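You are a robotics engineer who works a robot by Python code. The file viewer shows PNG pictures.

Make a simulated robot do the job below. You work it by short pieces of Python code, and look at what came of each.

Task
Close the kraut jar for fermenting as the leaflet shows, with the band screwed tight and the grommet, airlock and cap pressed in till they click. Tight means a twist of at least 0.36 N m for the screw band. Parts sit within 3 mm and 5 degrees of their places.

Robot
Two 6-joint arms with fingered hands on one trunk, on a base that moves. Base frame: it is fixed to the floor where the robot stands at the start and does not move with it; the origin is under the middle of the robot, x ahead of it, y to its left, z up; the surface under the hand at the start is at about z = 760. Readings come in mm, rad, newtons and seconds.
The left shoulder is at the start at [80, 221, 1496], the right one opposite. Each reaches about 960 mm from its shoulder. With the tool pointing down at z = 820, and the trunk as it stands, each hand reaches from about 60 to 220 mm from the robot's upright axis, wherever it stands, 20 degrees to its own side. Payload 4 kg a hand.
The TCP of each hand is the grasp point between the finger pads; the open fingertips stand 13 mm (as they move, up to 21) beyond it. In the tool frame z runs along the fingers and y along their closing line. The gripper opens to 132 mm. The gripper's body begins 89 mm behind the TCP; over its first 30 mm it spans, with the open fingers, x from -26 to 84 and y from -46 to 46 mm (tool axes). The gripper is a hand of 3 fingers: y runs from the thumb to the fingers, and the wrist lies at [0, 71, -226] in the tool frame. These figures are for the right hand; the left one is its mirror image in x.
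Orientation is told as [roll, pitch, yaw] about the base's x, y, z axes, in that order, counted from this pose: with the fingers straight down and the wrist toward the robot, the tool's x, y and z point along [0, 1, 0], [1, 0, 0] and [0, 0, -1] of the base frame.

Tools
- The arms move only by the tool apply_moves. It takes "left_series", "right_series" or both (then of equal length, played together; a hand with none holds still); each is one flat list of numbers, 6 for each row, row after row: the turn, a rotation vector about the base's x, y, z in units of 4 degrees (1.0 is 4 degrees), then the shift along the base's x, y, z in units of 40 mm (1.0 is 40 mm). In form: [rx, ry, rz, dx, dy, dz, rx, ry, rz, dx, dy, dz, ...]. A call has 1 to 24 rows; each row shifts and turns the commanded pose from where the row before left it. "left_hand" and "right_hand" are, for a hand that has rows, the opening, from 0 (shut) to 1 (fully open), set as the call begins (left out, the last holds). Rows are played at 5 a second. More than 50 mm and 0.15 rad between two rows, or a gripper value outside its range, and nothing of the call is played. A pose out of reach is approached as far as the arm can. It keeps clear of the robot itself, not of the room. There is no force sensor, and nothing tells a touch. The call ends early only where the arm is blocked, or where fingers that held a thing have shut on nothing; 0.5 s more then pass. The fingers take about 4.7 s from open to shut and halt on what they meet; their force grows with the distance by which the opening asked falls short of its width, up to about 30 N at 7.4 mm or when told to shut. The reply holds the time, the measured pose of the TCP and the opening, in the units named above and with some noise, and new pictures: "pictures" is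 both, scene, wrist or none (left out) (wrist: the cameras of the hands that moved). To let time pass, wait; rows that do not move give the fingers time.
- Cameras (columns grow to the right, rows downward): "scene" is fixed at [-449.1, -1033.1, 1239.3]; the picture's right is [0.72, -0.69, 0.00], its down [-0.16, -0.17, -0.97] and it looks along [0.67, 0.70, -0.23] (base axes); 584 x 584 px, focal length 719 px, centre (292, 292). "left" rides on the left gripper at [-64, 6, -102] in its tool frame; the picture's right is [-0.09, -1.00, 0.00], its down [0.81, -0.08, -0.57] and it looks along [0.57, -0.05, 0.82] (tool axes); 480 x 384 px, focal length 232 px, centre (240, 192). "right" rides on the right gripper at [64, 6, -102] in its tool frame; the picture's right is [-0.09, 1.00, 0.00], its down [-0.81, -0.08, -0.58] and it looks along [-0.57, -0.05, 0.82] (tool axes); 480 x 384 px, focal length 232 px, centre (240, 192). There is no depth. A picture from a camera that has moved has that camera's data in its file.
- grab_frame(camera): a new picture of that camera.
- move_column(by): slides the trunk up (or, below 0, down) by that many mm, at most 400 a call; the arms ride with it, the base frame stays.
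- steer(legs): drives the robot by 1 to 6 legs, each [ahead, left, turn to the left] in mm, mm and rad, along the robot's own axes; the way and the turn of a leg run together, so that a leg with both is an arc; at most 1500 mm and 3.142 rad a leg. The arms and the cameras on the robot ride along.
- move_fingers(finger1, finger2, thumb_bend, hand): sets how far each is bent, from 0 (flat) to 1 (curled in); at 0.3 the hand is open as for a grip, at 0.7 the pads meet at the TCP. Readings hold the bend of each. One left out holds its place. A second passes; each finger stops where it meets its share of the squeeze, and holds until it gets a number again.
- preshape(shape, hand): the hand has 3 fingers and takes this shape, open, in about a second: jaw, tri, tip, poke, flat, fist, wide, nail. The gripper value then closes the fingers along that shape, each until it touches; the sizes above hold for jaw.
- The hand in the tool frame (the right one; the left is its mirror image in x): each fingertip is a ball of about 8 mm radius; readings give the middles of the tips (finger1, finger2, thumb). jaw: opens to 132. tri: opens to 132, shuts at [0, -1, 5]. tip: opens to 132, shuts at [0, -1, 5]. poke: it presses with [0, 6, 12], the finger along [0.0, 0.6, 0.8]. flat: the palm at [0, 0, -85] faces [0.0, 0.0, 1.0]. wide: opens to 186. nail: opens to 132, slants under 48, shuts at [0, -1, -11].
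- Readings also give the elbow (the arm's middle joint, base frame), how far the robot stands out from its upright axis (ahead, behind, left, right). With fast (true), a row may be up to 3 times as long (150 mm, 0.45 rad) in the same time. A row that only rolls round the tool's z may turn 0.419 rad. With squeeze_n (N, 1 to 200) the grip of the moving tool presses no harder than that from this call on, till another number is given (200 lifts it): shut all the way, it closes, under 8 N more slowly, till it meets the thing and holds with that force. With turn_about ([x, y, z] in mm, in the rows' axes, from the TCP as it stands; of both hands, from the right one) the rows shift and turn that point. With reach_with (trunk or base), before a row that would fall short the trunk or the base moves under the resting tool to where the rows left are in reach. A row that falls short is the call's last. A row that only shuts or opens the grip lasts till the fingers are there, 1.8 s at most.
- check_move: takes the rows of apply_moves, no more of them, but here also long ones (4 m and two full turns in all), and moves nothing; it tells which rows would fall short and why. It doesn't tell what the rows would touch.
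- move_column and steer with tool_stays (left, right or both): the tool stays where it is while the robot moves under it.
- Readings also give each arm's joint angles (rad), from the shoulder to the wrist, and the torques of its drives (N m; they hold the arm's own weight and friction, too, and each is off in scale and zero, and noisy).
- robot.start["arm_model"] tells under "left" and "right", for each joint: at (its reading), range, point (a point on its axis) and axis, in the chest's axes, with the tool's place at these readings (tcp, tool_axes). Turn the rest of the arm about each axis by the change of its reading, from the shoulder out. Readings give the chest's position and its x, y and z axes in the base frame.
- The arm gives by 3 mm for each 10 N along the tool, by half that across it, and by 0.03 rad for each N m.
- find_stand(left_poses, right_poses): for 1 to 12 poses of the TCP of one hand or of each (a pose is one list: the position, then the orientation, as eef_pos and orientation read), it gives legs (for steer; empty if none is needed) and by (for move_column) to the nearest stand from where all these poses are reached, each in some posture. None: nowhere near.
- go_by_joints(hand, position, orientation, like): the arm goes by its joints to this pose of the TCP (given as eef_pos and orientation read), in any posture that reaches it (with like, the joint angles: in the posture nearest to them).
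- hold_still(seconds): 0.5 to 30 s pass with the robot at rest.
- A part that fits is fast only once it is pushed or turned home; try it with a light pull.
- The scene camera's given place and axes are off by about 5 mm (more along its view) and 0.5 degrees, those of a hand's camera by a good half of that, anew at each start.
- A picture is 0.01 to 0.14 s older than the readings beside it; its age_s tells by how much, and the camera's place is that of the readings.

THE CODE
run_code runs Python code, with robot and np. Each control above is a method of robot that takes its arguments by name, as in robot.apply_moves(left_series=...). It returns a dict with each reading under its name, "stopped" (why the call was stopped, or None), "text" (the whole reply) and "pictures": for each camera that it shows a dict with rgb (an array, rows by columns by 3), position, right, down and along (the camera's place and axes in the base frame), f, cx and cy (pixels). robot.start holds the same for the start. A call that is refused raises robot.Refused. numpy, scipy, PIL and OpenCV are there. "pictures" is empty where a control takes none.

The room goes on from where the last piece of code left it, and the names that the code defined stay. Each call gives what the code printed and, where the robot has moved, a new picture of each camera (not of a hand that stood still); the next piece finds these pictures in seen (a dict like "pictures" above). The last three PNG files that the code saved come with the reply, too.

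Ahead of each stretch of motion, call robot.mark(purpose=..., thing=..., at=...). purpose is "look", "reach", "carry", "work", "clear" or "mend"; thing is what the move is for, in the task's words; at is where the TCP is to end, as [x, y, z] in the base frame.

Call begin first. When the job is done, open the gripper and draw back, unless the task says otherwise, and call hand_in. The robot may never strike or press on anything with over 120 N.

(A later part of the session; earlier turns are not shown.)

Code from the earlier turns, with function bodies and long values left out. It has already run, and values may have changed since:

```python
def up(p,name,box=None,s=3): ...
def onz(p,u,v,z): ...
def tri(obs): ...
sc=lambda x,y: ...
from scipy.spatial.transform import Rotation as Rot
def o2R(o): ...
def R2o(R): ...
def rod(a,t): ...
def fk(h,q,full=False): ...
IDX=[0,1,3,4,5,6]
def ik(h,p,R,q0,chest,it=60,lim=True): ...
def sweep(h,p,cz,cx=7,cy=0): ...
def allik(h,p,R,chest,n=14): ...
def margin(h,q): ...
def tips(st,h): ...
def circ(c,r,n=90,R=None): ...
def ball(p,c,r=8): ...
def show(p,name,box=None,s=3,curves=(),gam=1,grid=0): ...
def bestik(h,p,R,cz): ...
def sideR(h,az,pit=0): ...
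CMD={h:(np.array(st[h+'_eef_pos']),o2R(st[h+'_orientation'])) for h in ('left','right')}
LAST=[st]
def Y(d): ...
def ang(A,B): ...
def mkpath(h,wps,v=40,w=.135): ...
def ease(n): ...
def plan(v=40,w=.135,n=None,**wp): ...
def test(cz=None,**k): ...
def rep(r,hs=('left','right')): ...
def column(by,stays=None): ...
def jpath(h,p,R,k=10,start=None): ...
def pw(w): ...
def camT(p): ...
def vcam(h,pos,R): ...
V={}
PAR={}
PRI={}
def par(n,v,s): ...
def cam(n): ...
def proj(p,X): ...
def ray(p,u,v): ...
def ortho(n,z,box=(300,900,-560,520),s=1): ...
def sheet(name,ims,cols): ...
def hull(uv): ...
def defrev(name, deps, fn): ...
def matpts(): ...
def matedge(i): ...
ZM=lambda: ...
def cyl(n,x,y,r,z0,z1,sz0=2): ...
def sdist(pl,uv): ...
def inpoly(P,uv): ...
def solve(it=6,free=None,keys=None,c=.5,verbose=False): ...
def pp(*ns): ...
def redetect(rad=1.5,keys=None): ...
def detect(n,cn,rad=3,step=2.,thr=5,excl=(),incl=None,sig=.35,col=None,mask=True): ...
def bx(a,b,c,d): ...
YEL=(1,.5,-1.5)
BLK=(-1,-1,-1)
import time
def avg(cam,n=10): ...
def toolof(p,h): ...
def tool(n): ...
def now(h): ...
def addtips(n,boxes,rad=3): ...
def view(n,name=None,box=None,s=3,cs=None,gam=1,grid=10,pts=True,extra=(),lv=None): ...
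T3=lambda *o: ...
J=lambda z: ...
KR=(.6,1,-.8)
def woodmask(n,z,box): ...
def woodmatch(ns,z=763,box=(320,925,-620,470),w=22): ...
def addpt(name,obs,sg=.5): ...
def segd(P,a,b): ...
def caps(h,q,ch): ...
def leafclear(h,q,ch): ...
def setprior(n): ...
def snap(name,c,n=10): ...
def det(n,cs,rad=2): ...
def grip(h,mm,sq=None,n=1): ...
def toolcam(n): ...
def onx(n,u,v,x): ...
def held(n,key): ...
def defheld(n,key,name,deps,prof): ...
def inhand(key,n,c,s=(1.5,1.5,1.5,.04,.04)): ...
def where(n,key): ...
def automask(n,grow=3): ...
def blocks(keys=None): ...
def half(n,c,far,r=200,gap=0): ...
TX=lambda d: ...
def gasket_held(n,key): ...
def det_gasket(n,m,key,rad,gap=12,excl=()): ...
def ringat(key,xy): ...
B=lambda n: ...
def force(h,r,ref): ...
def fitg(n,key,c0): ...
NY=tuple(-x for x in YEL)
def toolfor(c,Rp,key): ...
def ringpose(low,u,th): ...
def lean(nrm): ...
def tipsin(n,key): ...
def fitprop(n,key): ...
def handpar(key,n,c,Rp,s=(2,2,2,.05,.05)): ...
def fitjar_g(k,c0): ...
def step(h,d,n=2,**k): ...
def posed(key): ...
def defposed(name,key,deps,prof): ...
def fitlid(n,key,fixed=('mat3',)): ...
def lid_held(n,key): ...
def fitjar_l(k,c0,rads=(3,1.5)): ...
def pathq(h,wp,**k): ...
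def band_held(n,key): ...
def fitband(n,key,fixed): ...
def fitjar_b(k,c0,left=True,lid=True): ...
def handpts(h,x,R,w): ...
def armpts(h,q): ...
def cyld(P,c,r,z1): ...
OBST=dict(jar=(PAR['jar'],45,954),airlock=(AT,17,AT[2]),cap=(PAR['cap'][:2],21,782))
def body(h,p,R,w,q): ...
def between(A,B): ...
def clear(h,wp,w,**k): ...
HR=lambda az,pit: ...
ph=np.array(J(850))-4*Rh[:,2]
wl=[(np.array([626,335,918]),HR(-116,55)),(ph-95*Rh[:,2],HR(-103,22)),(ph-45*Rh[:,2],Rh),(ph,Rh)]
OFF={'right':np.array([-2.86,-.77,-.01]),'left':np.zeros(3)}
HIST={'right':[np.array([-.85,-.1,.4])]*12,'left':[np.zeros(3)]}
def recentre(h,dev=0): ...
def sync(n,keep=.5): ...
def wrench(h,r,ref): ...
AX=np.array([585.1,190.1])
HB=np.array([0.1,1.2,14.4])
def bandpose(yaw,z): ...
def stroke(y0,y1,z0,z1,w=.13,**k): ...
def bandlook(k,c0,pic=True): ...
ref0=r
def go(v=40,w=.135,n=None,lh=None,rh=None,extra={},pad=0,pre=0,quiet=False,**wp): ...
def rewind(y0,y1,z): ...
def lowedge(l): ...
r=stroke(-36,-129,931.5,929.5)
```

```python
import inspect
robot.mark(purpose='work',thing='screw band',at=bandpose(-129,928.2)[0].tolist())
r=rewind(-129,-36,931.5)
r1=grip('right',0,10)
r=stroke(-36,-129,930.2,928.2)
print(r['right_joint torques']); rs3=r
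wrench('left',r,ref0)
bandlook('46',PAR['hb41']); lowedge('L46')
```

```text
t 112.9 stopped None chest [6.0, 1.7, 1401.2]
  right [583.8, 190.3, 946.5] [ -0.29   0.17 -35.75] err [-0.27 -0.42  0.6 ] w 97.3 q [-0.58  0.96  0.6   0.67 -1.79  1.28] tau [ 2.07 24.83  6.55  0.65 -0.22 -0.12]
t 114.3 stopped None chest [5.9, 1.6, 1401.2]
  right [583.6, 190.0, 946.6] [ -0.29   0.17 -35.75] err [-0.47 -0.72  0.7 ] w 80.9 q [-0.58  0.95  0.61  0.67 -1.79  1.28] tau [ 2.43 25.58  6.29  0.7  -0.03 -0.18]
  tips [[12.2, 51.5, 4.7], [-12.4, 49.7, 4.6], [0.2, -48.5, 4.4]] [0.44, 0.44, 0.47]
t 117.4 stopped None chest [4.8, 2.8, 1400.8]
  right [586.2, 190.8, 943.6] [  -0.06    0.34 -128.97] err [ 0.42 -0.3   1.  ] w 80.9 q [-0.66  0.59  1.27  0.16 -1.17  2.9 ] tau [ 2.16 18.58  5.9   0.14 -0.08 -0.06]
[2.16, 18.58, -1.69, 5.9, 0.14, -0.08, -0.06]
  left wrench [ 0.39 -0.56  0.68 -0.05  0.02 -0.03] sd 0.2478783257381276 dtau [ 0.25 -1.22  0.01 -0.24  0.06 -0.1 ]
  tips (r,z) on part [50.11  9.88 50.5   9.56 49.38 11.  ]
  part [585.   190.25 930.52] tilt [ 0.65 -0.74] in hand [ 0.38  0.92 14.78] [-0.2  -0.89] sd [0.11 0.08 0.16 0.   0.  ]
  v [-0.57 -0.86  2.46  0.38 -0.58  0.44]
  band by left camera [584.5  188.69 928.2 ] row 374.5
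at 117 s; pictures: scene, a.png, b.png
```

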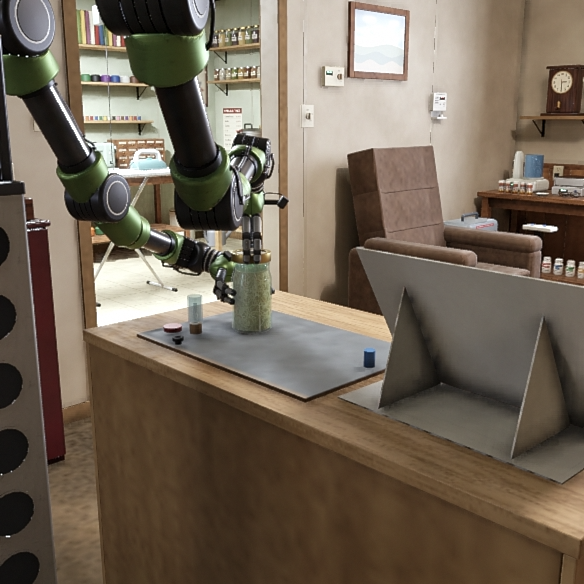

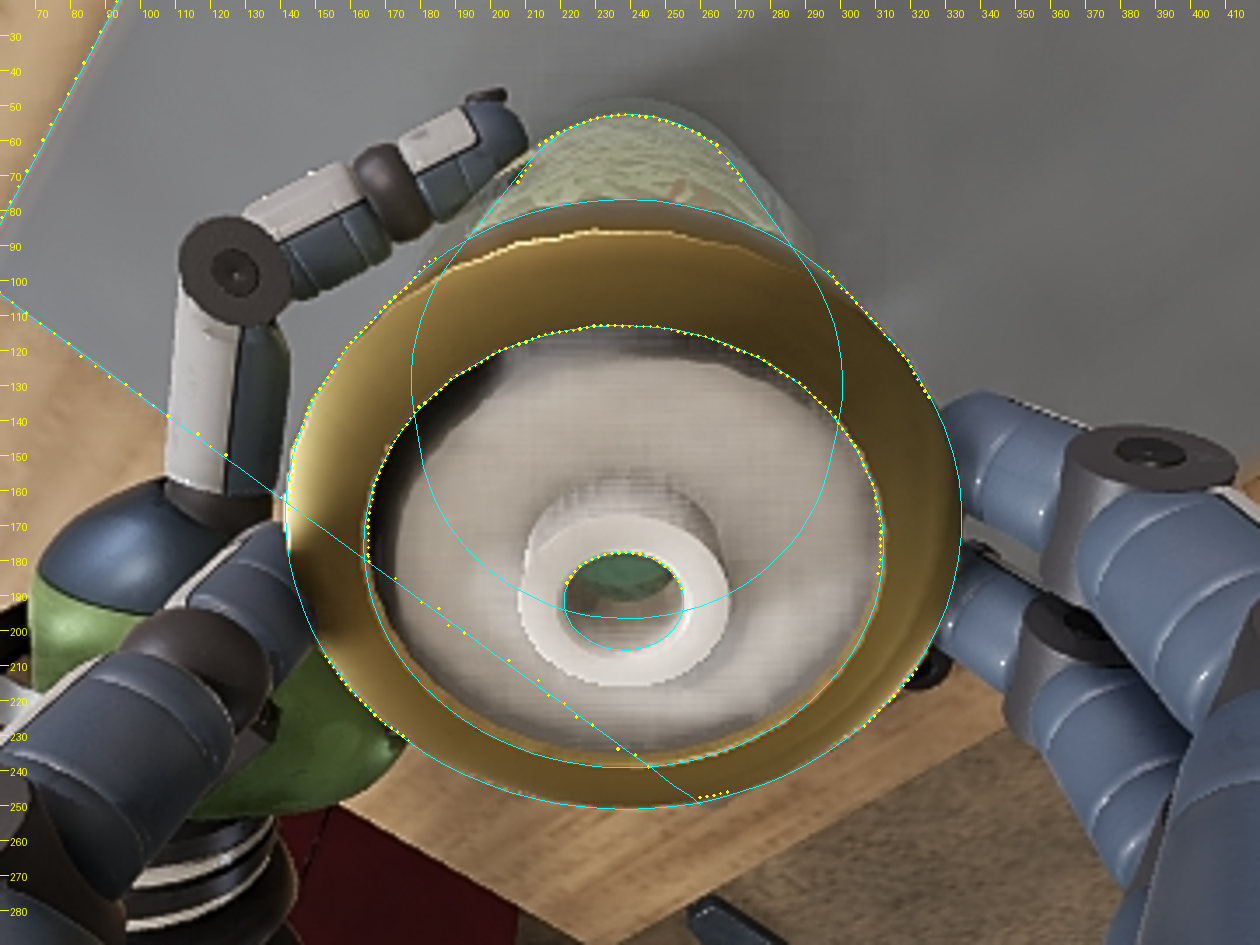

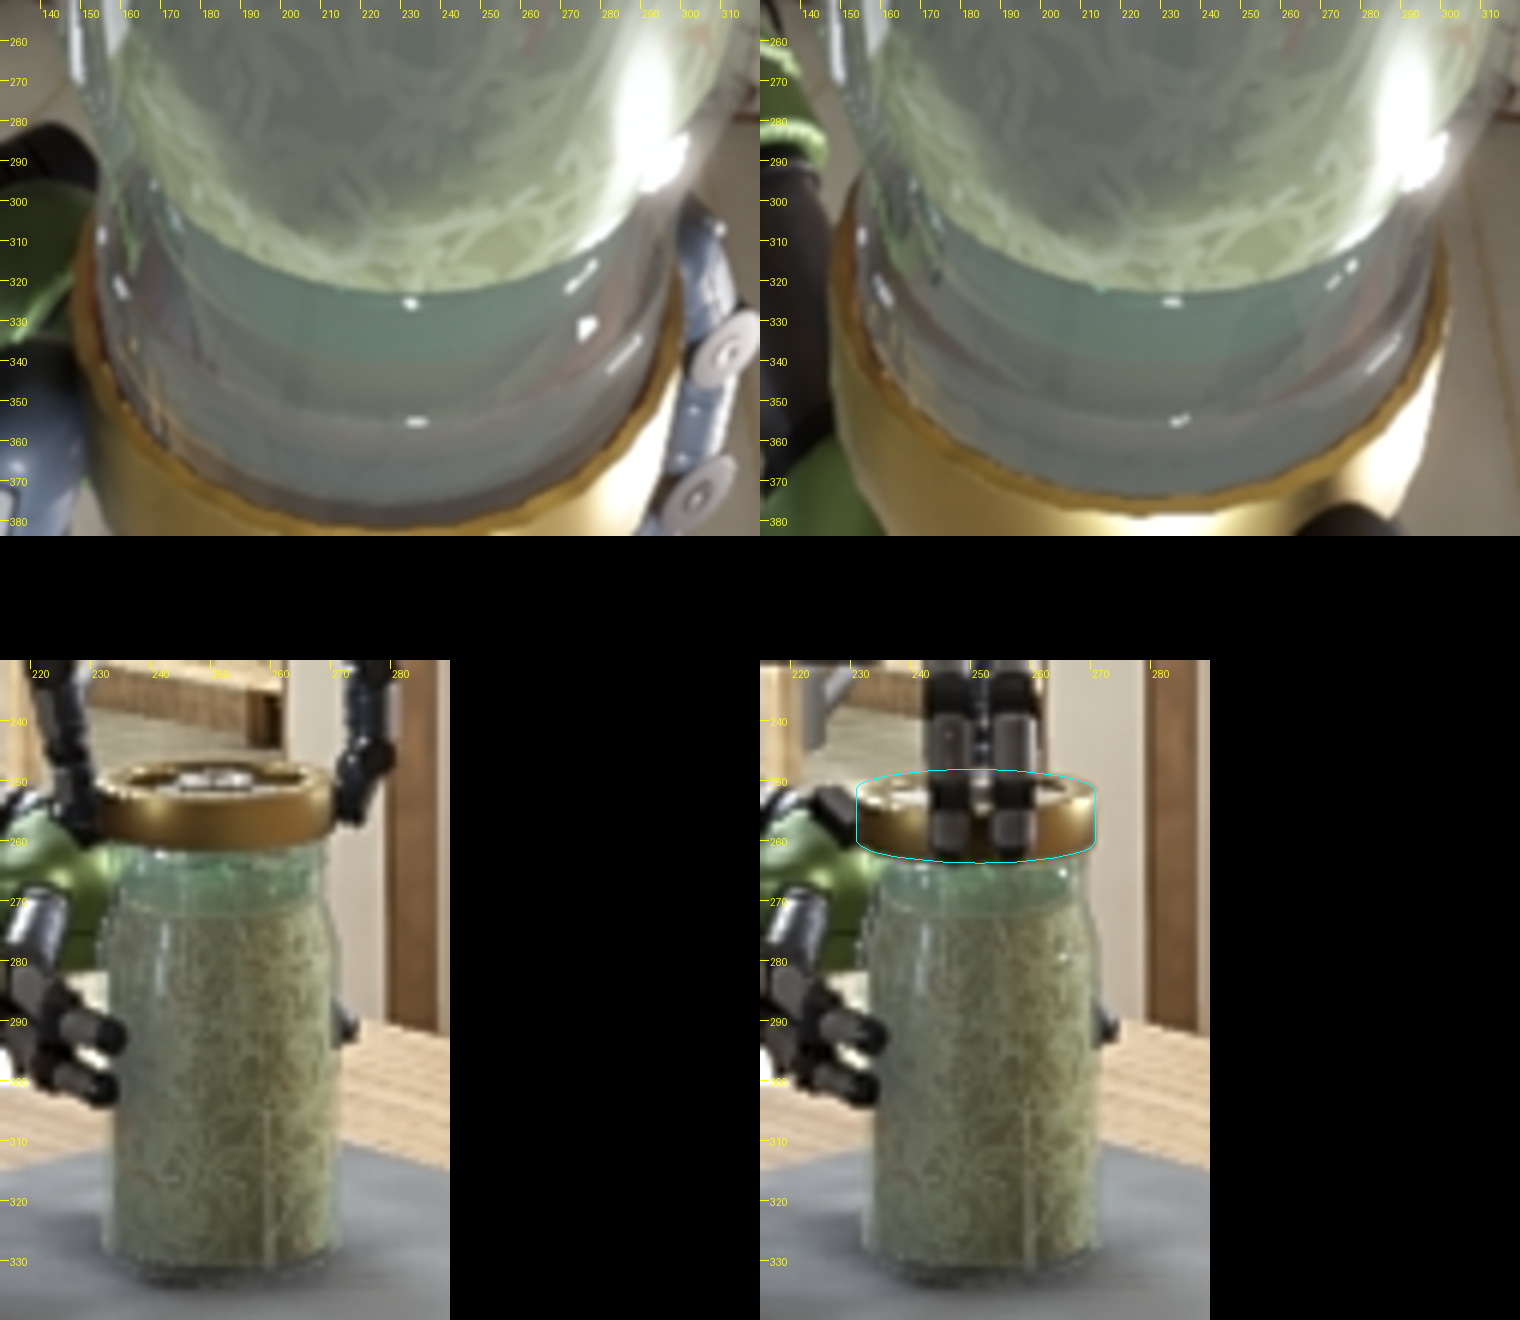

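```python
robot.mark(purpose='work',thing='screw band',at=bandpose(-129,926.9)[0].tolist())
r=rewind(-129,-36,930)
r1=grip('right',0,10)
r=stroke(-36,-129,928.8,926.9)
print(r['right_joint torques']); rs4=r
wrench('left',r,ref0); wrench('right',r,rs3)
bandlook('47',PAR['hb41']); lowedge('L47')
```

```text
t 121.7 stopped None chest [5.3, 2.6, 1400.8]
  right [583.6, 189.6, 944.4] [ -0.06   0.   -35.92] err [-0.47 -1.12  0.  ] w 97.1 q [-0.58  0.94  0.62  0.67 -1.79  1.28] tau [ 2.24 25.14  6.13  0.67 -0.17 -0.09]
t 123.2 stopped None chest [5.1, 2.8, 1400.8]
  right [583.3, 189.8, 944.3] [ -0.11   0.   -35.92] err [-0.77 -0.92 -0.1 ] w 80.8 q [-0.58  0.95  0.62  0.67 -1.79  1.28] tau [ 2.88 25.87  6.34  0.54 -0.02 -0.17]
  tips [[12.4, 50.9, 5.0], [-12.8, 49.7, 5.7], [-0.5, -49.0, 3.4]] [0.44, 0.45, 0.47]
t 126.3 stopped None chest [4.4, 3.0, 1400.8]
  right [585.0, 191.1, 942.6] [  -0.11    0.4  -128.86] err [-0.78  0.    1.3 ] w 80.8 q [-0.66  0.59  1.27  0.17 -1.17  2.9 ] tau [ 4.21 18.7   5.91 -0.28  0.27 -0.48]
[4.21, 18.7, -1.64, 5.91, -0.28, 0.27, -0.48]
  left wrench [ 1.92 -0.55  0.1  -0.02 -0.01 -0.03] sd 0.24822410850522755 dtau [ 0.24 -1.38 -0.29 -0.27 -0.32 -0.01]
  right wrench [-3.1   0.94  0.79 -0.11 -0.06 -0.29] sd 0.07677750265492478 dtau [ 2.05  0.12  0.01 -0.42  0.35 -0.42]
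  tips (r,z) on part [50.46 10.38 50.69 10.04 50.8  11.31]
  part [585.26 190.12 929.33] tilt [ 0.61 -0.98] in hand [ 0.88  0.68 15.2 ] [-0.1  -0.92] sd [0.11 0.08 0.17 0.   0.  ]
  v [-1.56 -1.42  3.17  1.4  -0.97  0.11]
  band by left camera [585.01 188.83 926.77] row 372.5
at 126 s; pictures: scene, a.png, b.png
```

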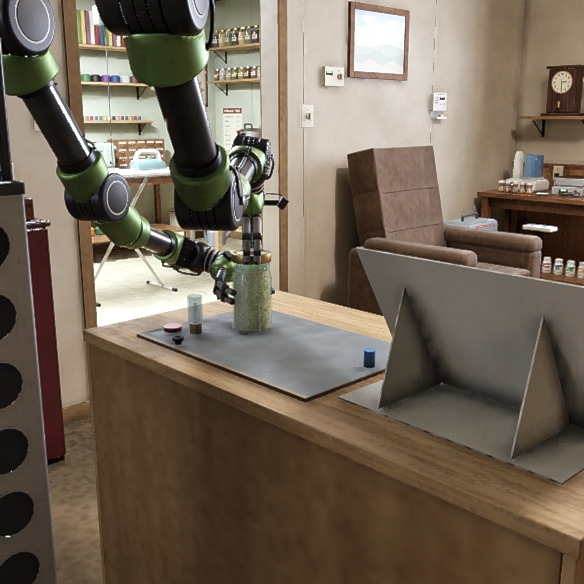

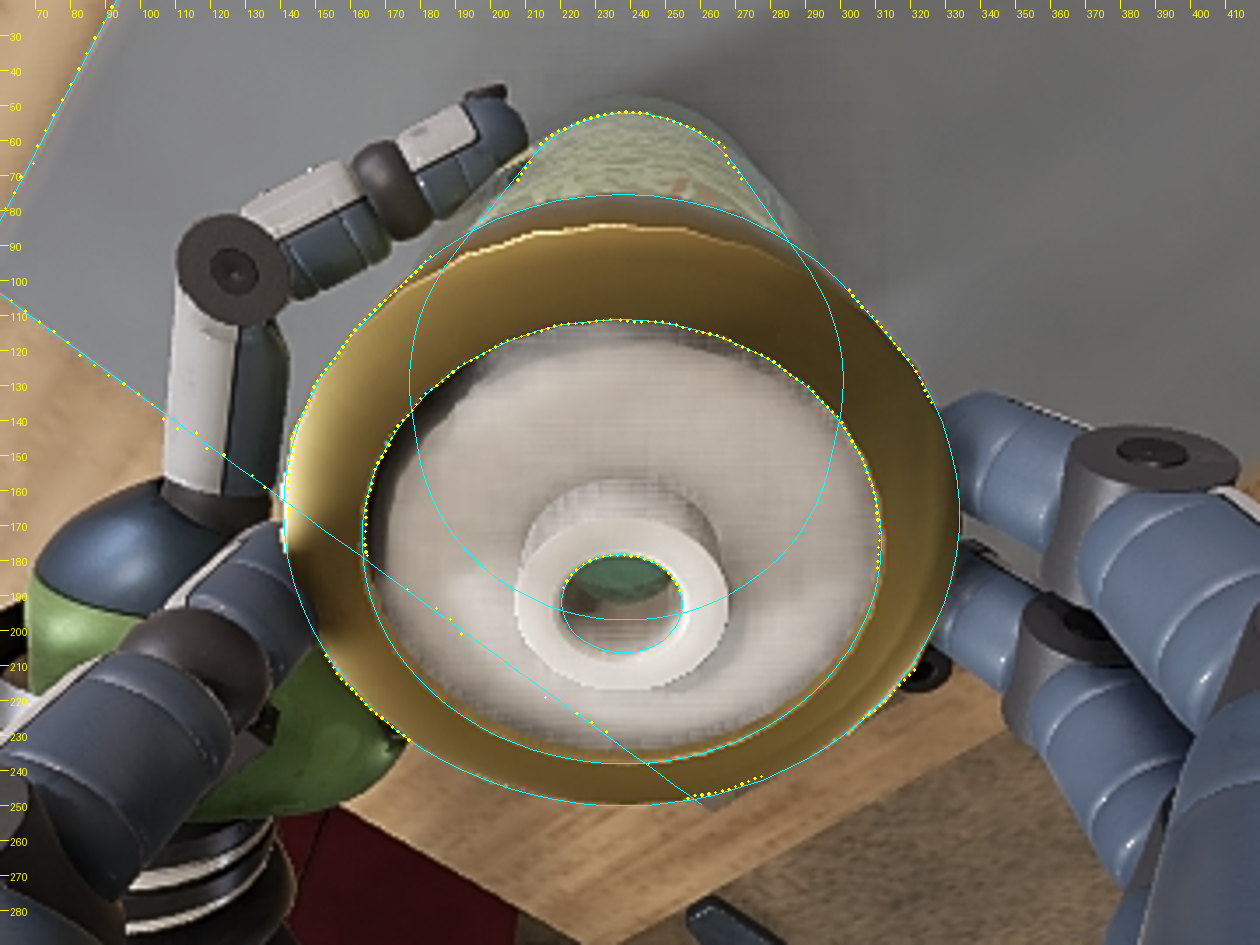

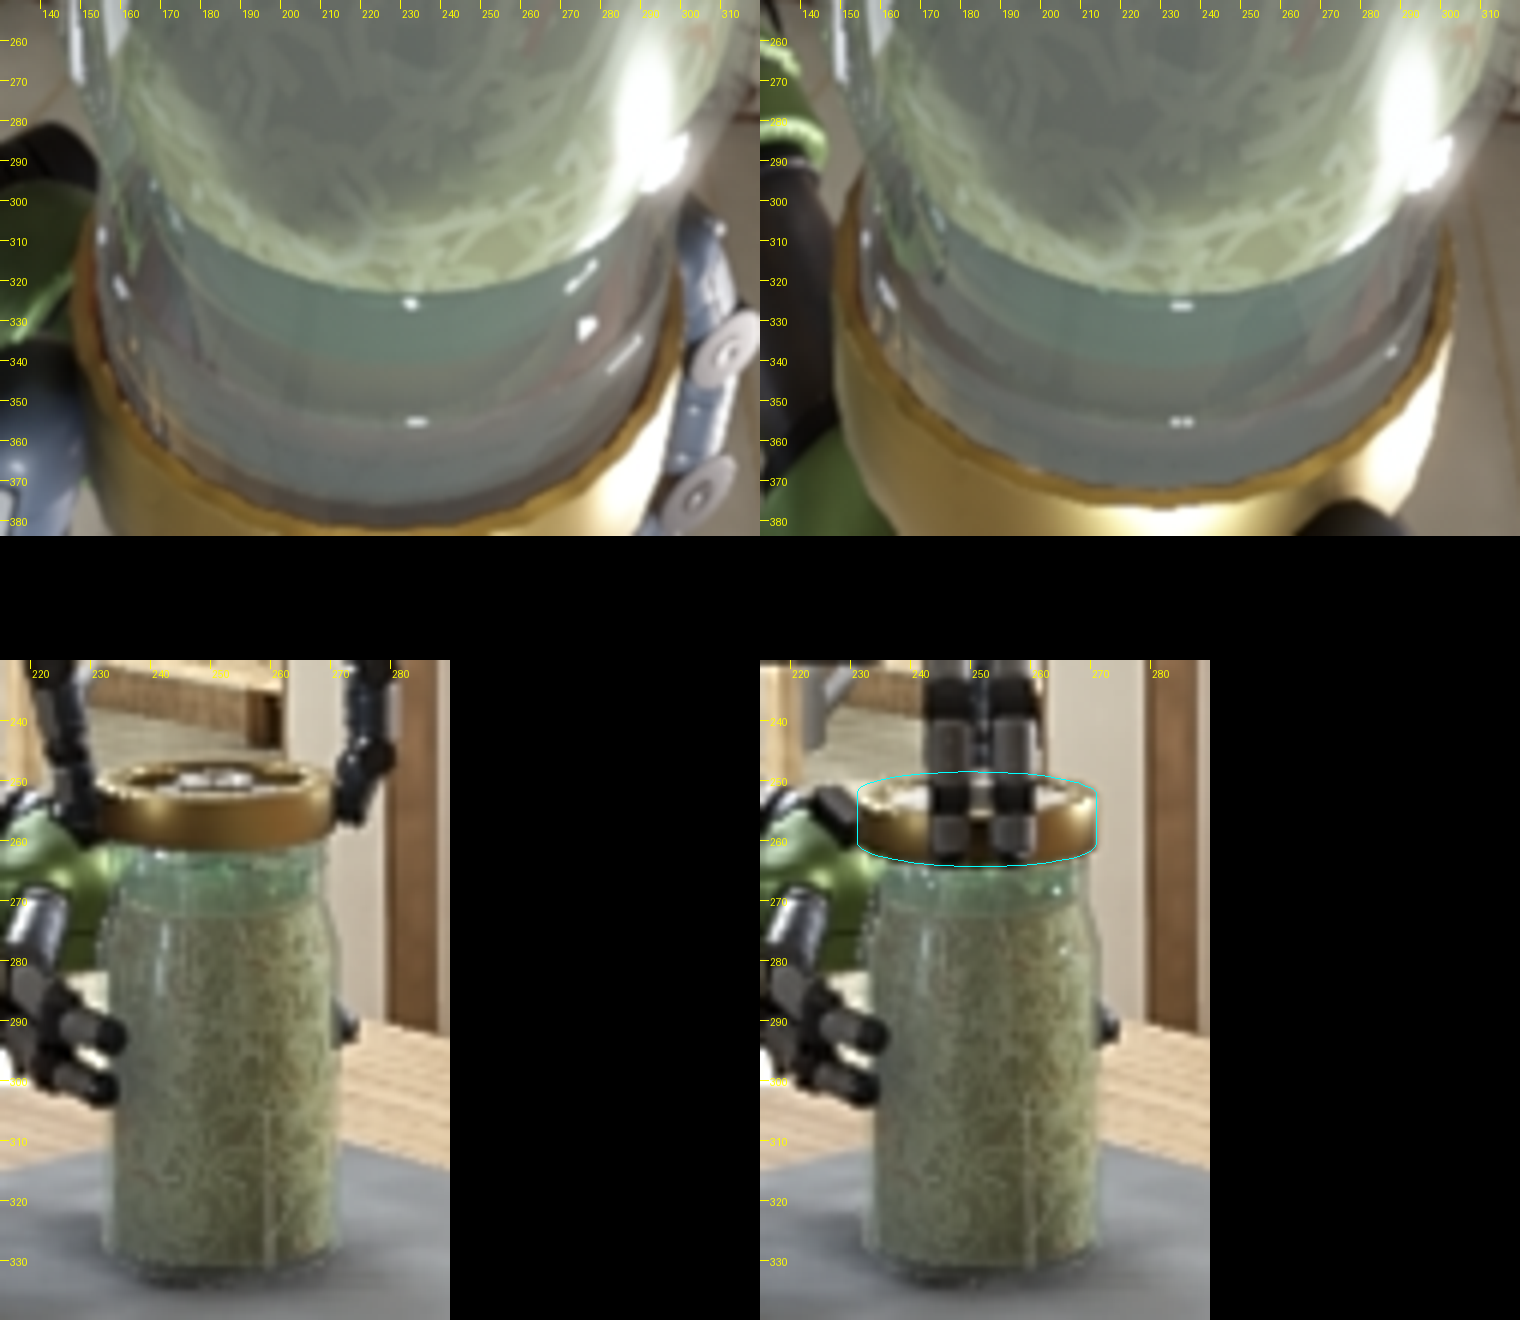

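```python
robot.mark(purpose='work',thing='screw band',at=bandpose(-129,925.6)[0].tolist())
r=rewind(-129,-36,928.6)
r1=grip('right',0,10)
r=stroke(-36,-129,927.4,925.6)
print(r['right_joint torques'],r['right_fingertips'],r['left_fingertips']); rs5=r
wrench('left',r,ref0); wrench('right',r,rs3)
bandlook('48',PAR['hb41']); lowedge('L48')
```

```text
t 130.4 stopped None chest [4.6, 2.8, 1401.4]
  right [584.1, 189.9, 942.3] [  0.11   0.11 -36.1 ] err [ 0.03 -0.82 -0.7 ] w 96.2 q [-0.58  0.94  0.62  0.67 -1.79  1.28] tau [ 2.03 25.26  6.22  0.65 -0.17 -0.15]
t 131.6 stopped None chest [4.6, 2.8, 1401.4]
  right [584.1, 189.8, 942.2] [  0.     0.11 -36.21] err [ 0.03 -0.92 -0.8 ] w 82.1 q [-0.58  0.94  0.62  0.67 -1.79  1.28] tau [ 1.92 25.18  5.74  0.8  -0.12 -0.13]
  tips [[12.2, 50.9, 5.5], [-12.2, 50.0, 4.5], [0.1, -49.6, 4.0]] [0.44, 0.45, 0.46]
t 134.7 stopped None chest [4.1, 0.5, 1400.7]
  right [585.2, 190.9, 941.9] [  -0.34    0.4  -128.63] err [-0.58 -0.2   1.9 ] w 82.2 q [-0.66  0.58  1.26  0.17 -1.16  2.89] tau [ 4.27 19.35  6.48 -0.29  0.23 -0.11]
[4.27, 19.35, -1.73, 6.48, -0.29, 0.23, -0.11] [[12.4, 49.3, 4.8], [-11.7, 48.9, 4.9], [0.0, -50.1, 3.5]] [[-12.2, 50.0, 4.3], [12.4, 50.3, 4.2], [-0.3, -52.1, 3.6]]
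  left wrench [ 2.62 -0.82  0.05 -0.01  0.01 -0.06] sd 0.24820765440592912 dtau [ 0.42 -1.63 -0.41 -0.32 -0.43 -0.01]
  right wrench [-2.04  1.26 -0.97 -0.1  -0.05  0.13] sd 0.07677974751047205 dtau [ 2.11  0.77  0.58 -0.43  0.31 -0.05]
  tips (r,z) on part [50.2   9.91 50.28  9.54 50.45 10.61]
  part [585.42 189.94 928.36] tilt [ 0.73 -1.22] in hand [ 1.16  0.33 14.6 ] [ 0.02 -1.01] sd [0.11 0.09 0.17 0.   0.  ]
  v [-2.49 -0.18  2.51  1.02 -0.42 -0.81]
  band by left camera [585.39 188.8  925.57] row 370.5
at 135 s; pictures: scene, a.png, b.png
```

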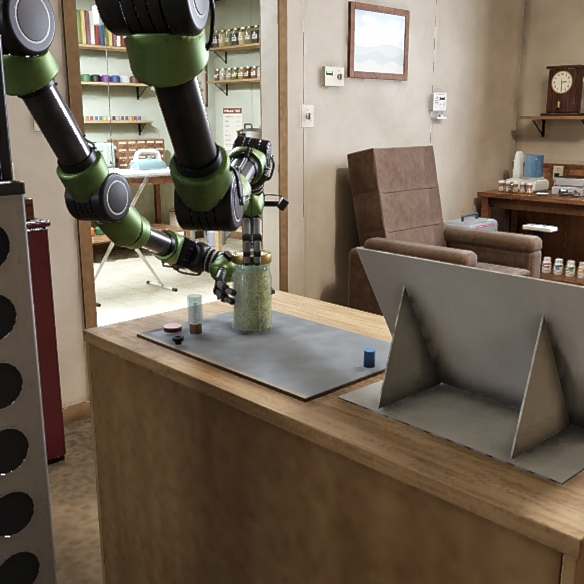

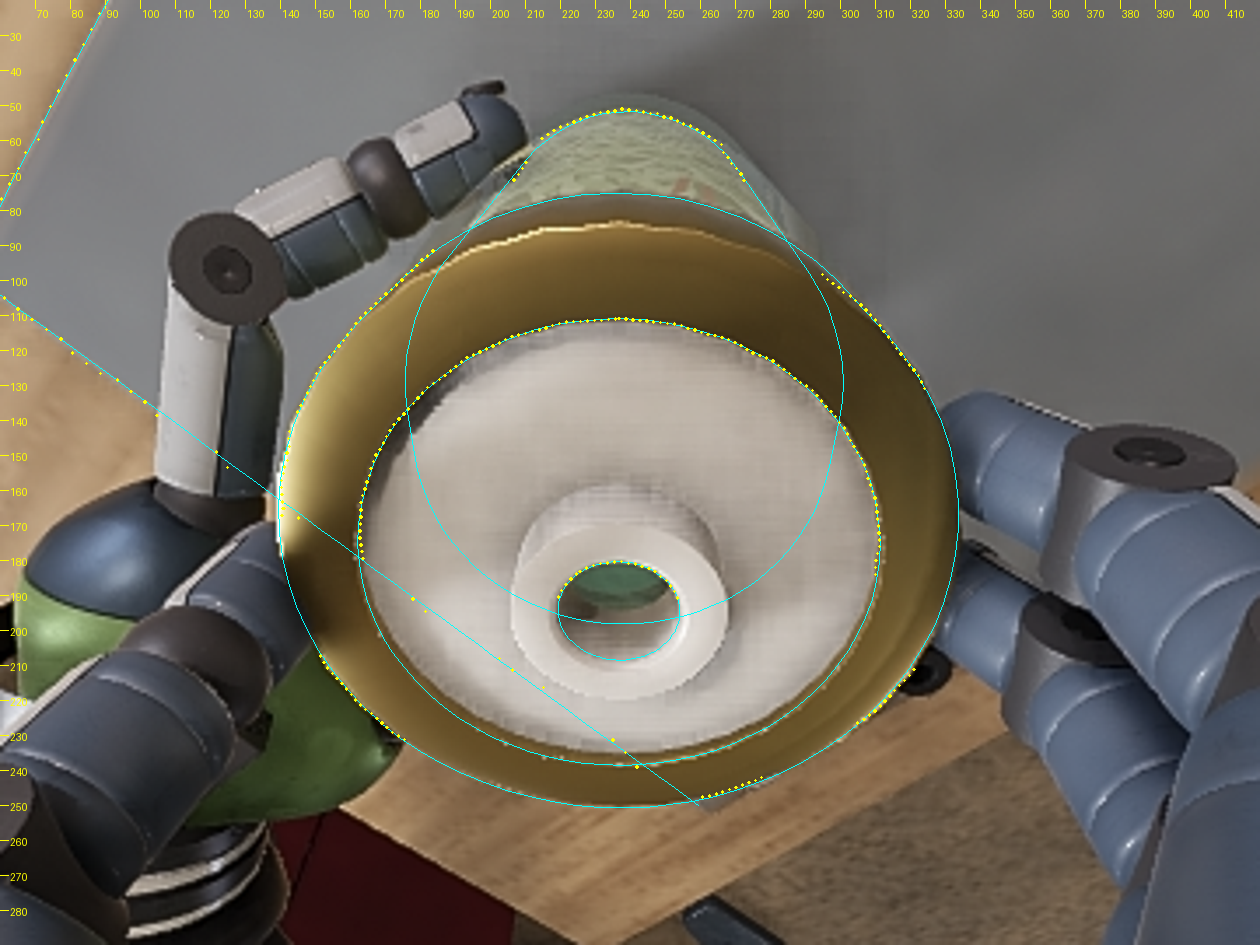

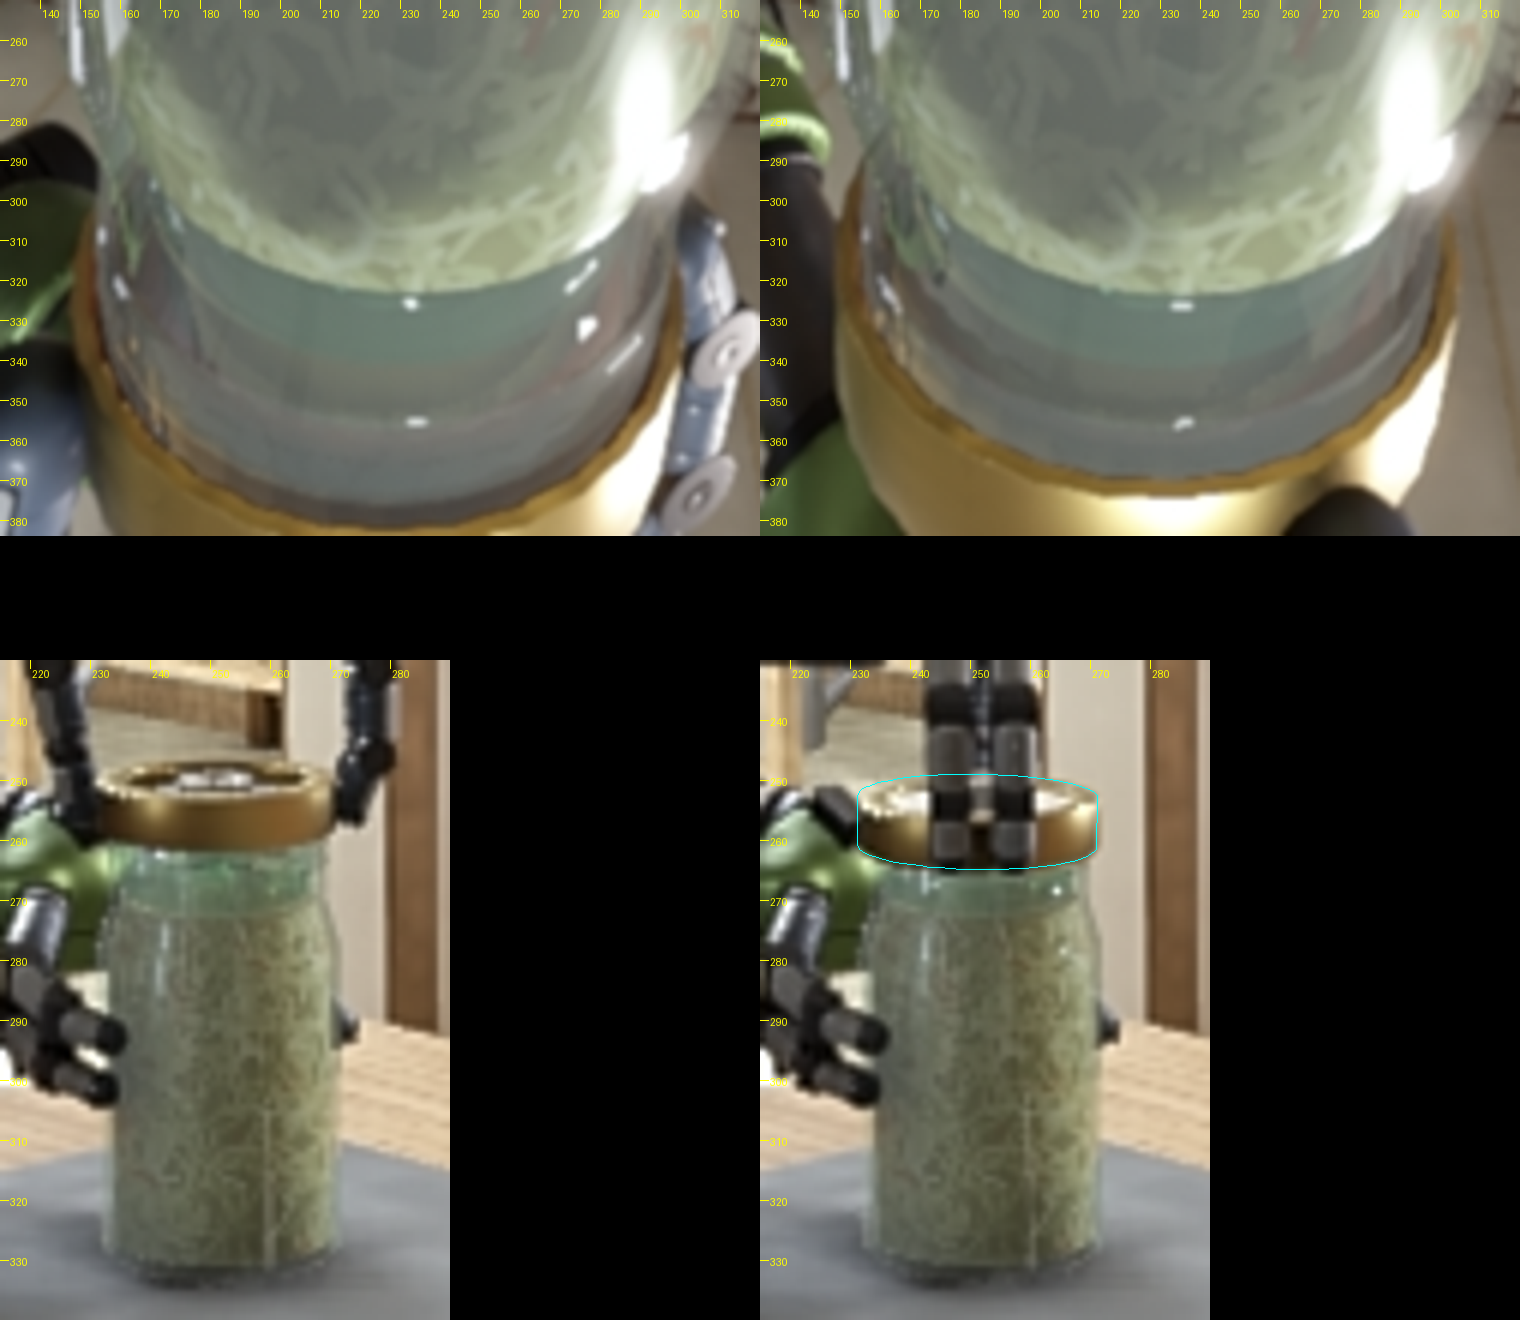

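```python
robot.mark(purpose='work',thing='screw band',at=bandpose(-90,926)[0].tolist())
r0_=rewind(-129,-36,927.8)
r1=grip('right',0,12)
LOG=[r0_,r1]
y=-36
r=stroke(y,y-22,927.2,926.6); y-=22; LOG.append(r)
print(r['right_joint torques'],r['right_fingertips'],r['left_fingertips'],r['left_orientation'])
wrench('left',r,ref0); wrench('right',r,r0_)
x,R,pts,axs=fk('right',r['right_joint angles'],True); print('j7 axis in tool',R.T@axs[6],R.T@(pts[6]-x))
snap('L49','left'); snap('R49','right'); lowedge('L49')
sheet('b.png',[view('L48',box=(100,150,380,384),s=3,cs=[]),view('L49',box=(100,150,380,384),s=3,cs=[])],2)
```

```text
t 138.9 stopped None chest [4.5, 1.9, 1401.0]
  right [584.3, 190.1, 941.6] [  0.11   0.06 -35.81] err [ 0.23 -0.62 -0.6 ] w 97.8 q [-0.58  0.95  0.59  0.66 -1.78  1.27] tau [ 1.42 25.07  5.88  0.64 -0.19 -0.17]
t 140.2 stopped None chest [4.6, 2.0, 1401.0]
  right [584.2, 190.3, 941.4] [  0.     0.06 -35.81] err [ 0.13 -0.42 -0.8 ] w 81.0 q [-0.58  0.95  0.59  0.66 -1.78  1.27] tau [ 1.79 25.22  6.65  0.73 -0.15 -0.03]
  tips [[12.3, 50.8, 5.0], [-12.0, 51.6, 5.0], [-0.2, -49.1, 4.2]] [0.44, 0.44, 0.47]
t 141.3 stopped None chest [4.3, 2.2, 1401.0]
  right [582.7, 190.9, 941.5] [ -0.17  -0.11 -56.49] err [-1.68 -0.16  0.5 ] w 79.9 q [-0.58  0.82  0.85  0.7  -1.65  1.63] tau [ 3.95 25.26  7.43  0.54  1.11  0.29]
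[3.95, 25.26, -1.69, 7.43, 0.54, 1.11, 0.29] [[11.8, 49.9, 4.2], [-12.3, 48.5, 4.4], [-0.2, -49.1, 4.2]] [[-11.4, 49.4, 4.1], [12.4, 50.3, 4.2], [0.0, -51.7, 4.3]] [1.254, 0.002, 2.943]
  left wrench [ 2.23  2.3  -1.41  0.02 -0.02 -0.48] sd 0.24583790409531503 dtau [-0.73 -1.2  -0.36  0.35 -0.28  0.34]
  right wrench [-2.84 -0.47 -1.64 -0.18  0.01  1.  ] sd 0.07038997776254556 dtau [ 2.53  0.19  1.55 -0.1   1.3   0.46]
j7 axis in tool [-0.   -0.64  0.77] [   0.05   25.77 -171.94]
  band by left camera [585.44 189.03 925.63] row 371.5
at 141 s; pictures: scene, right, b.png
```

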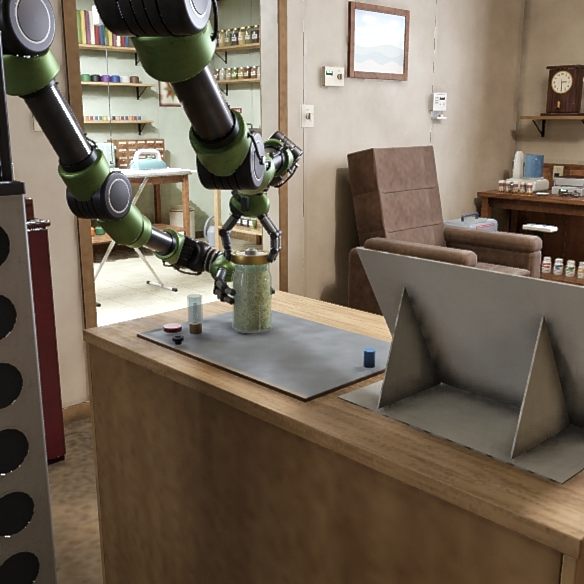

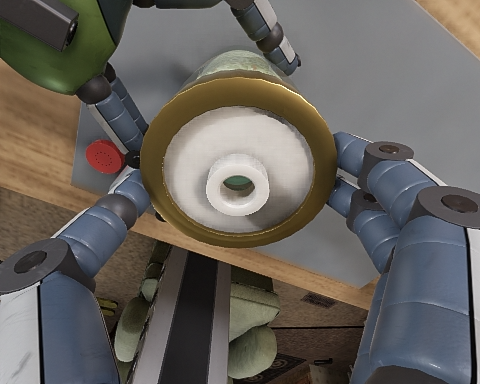

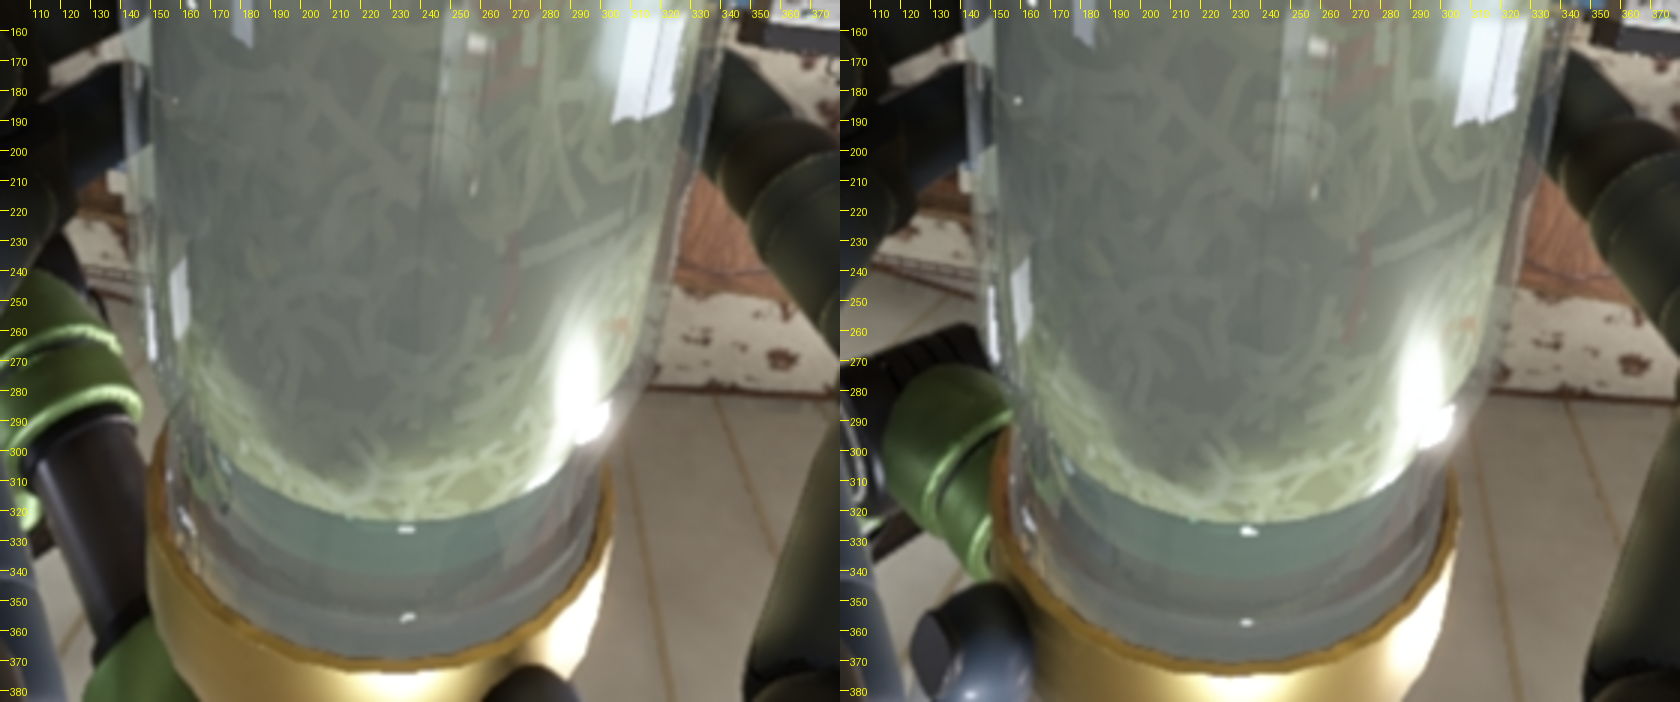

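```python
print(OBST)
sheet('b.png',[view('L47',box=(140,320,320,384),s=8,cs=[]),view('L48',box=(140,320,320,384),s=8,cs=[]),view('L49',box=(140,320,320,384),s=8,cs=[])],1)
view('R49','a.png',(120,50,360,270),5,cs=[])
```

```text
{'jar': (array([585.18, 190.11]), 45, 954), 'airlock': (array([472.  , 251.64, 855.46]), 17, np.float64(855.456247139572)), 'cap': (array([443.98, 303.59]), 21, 782)}
at 141 s; pictures: b.png, a.png
```

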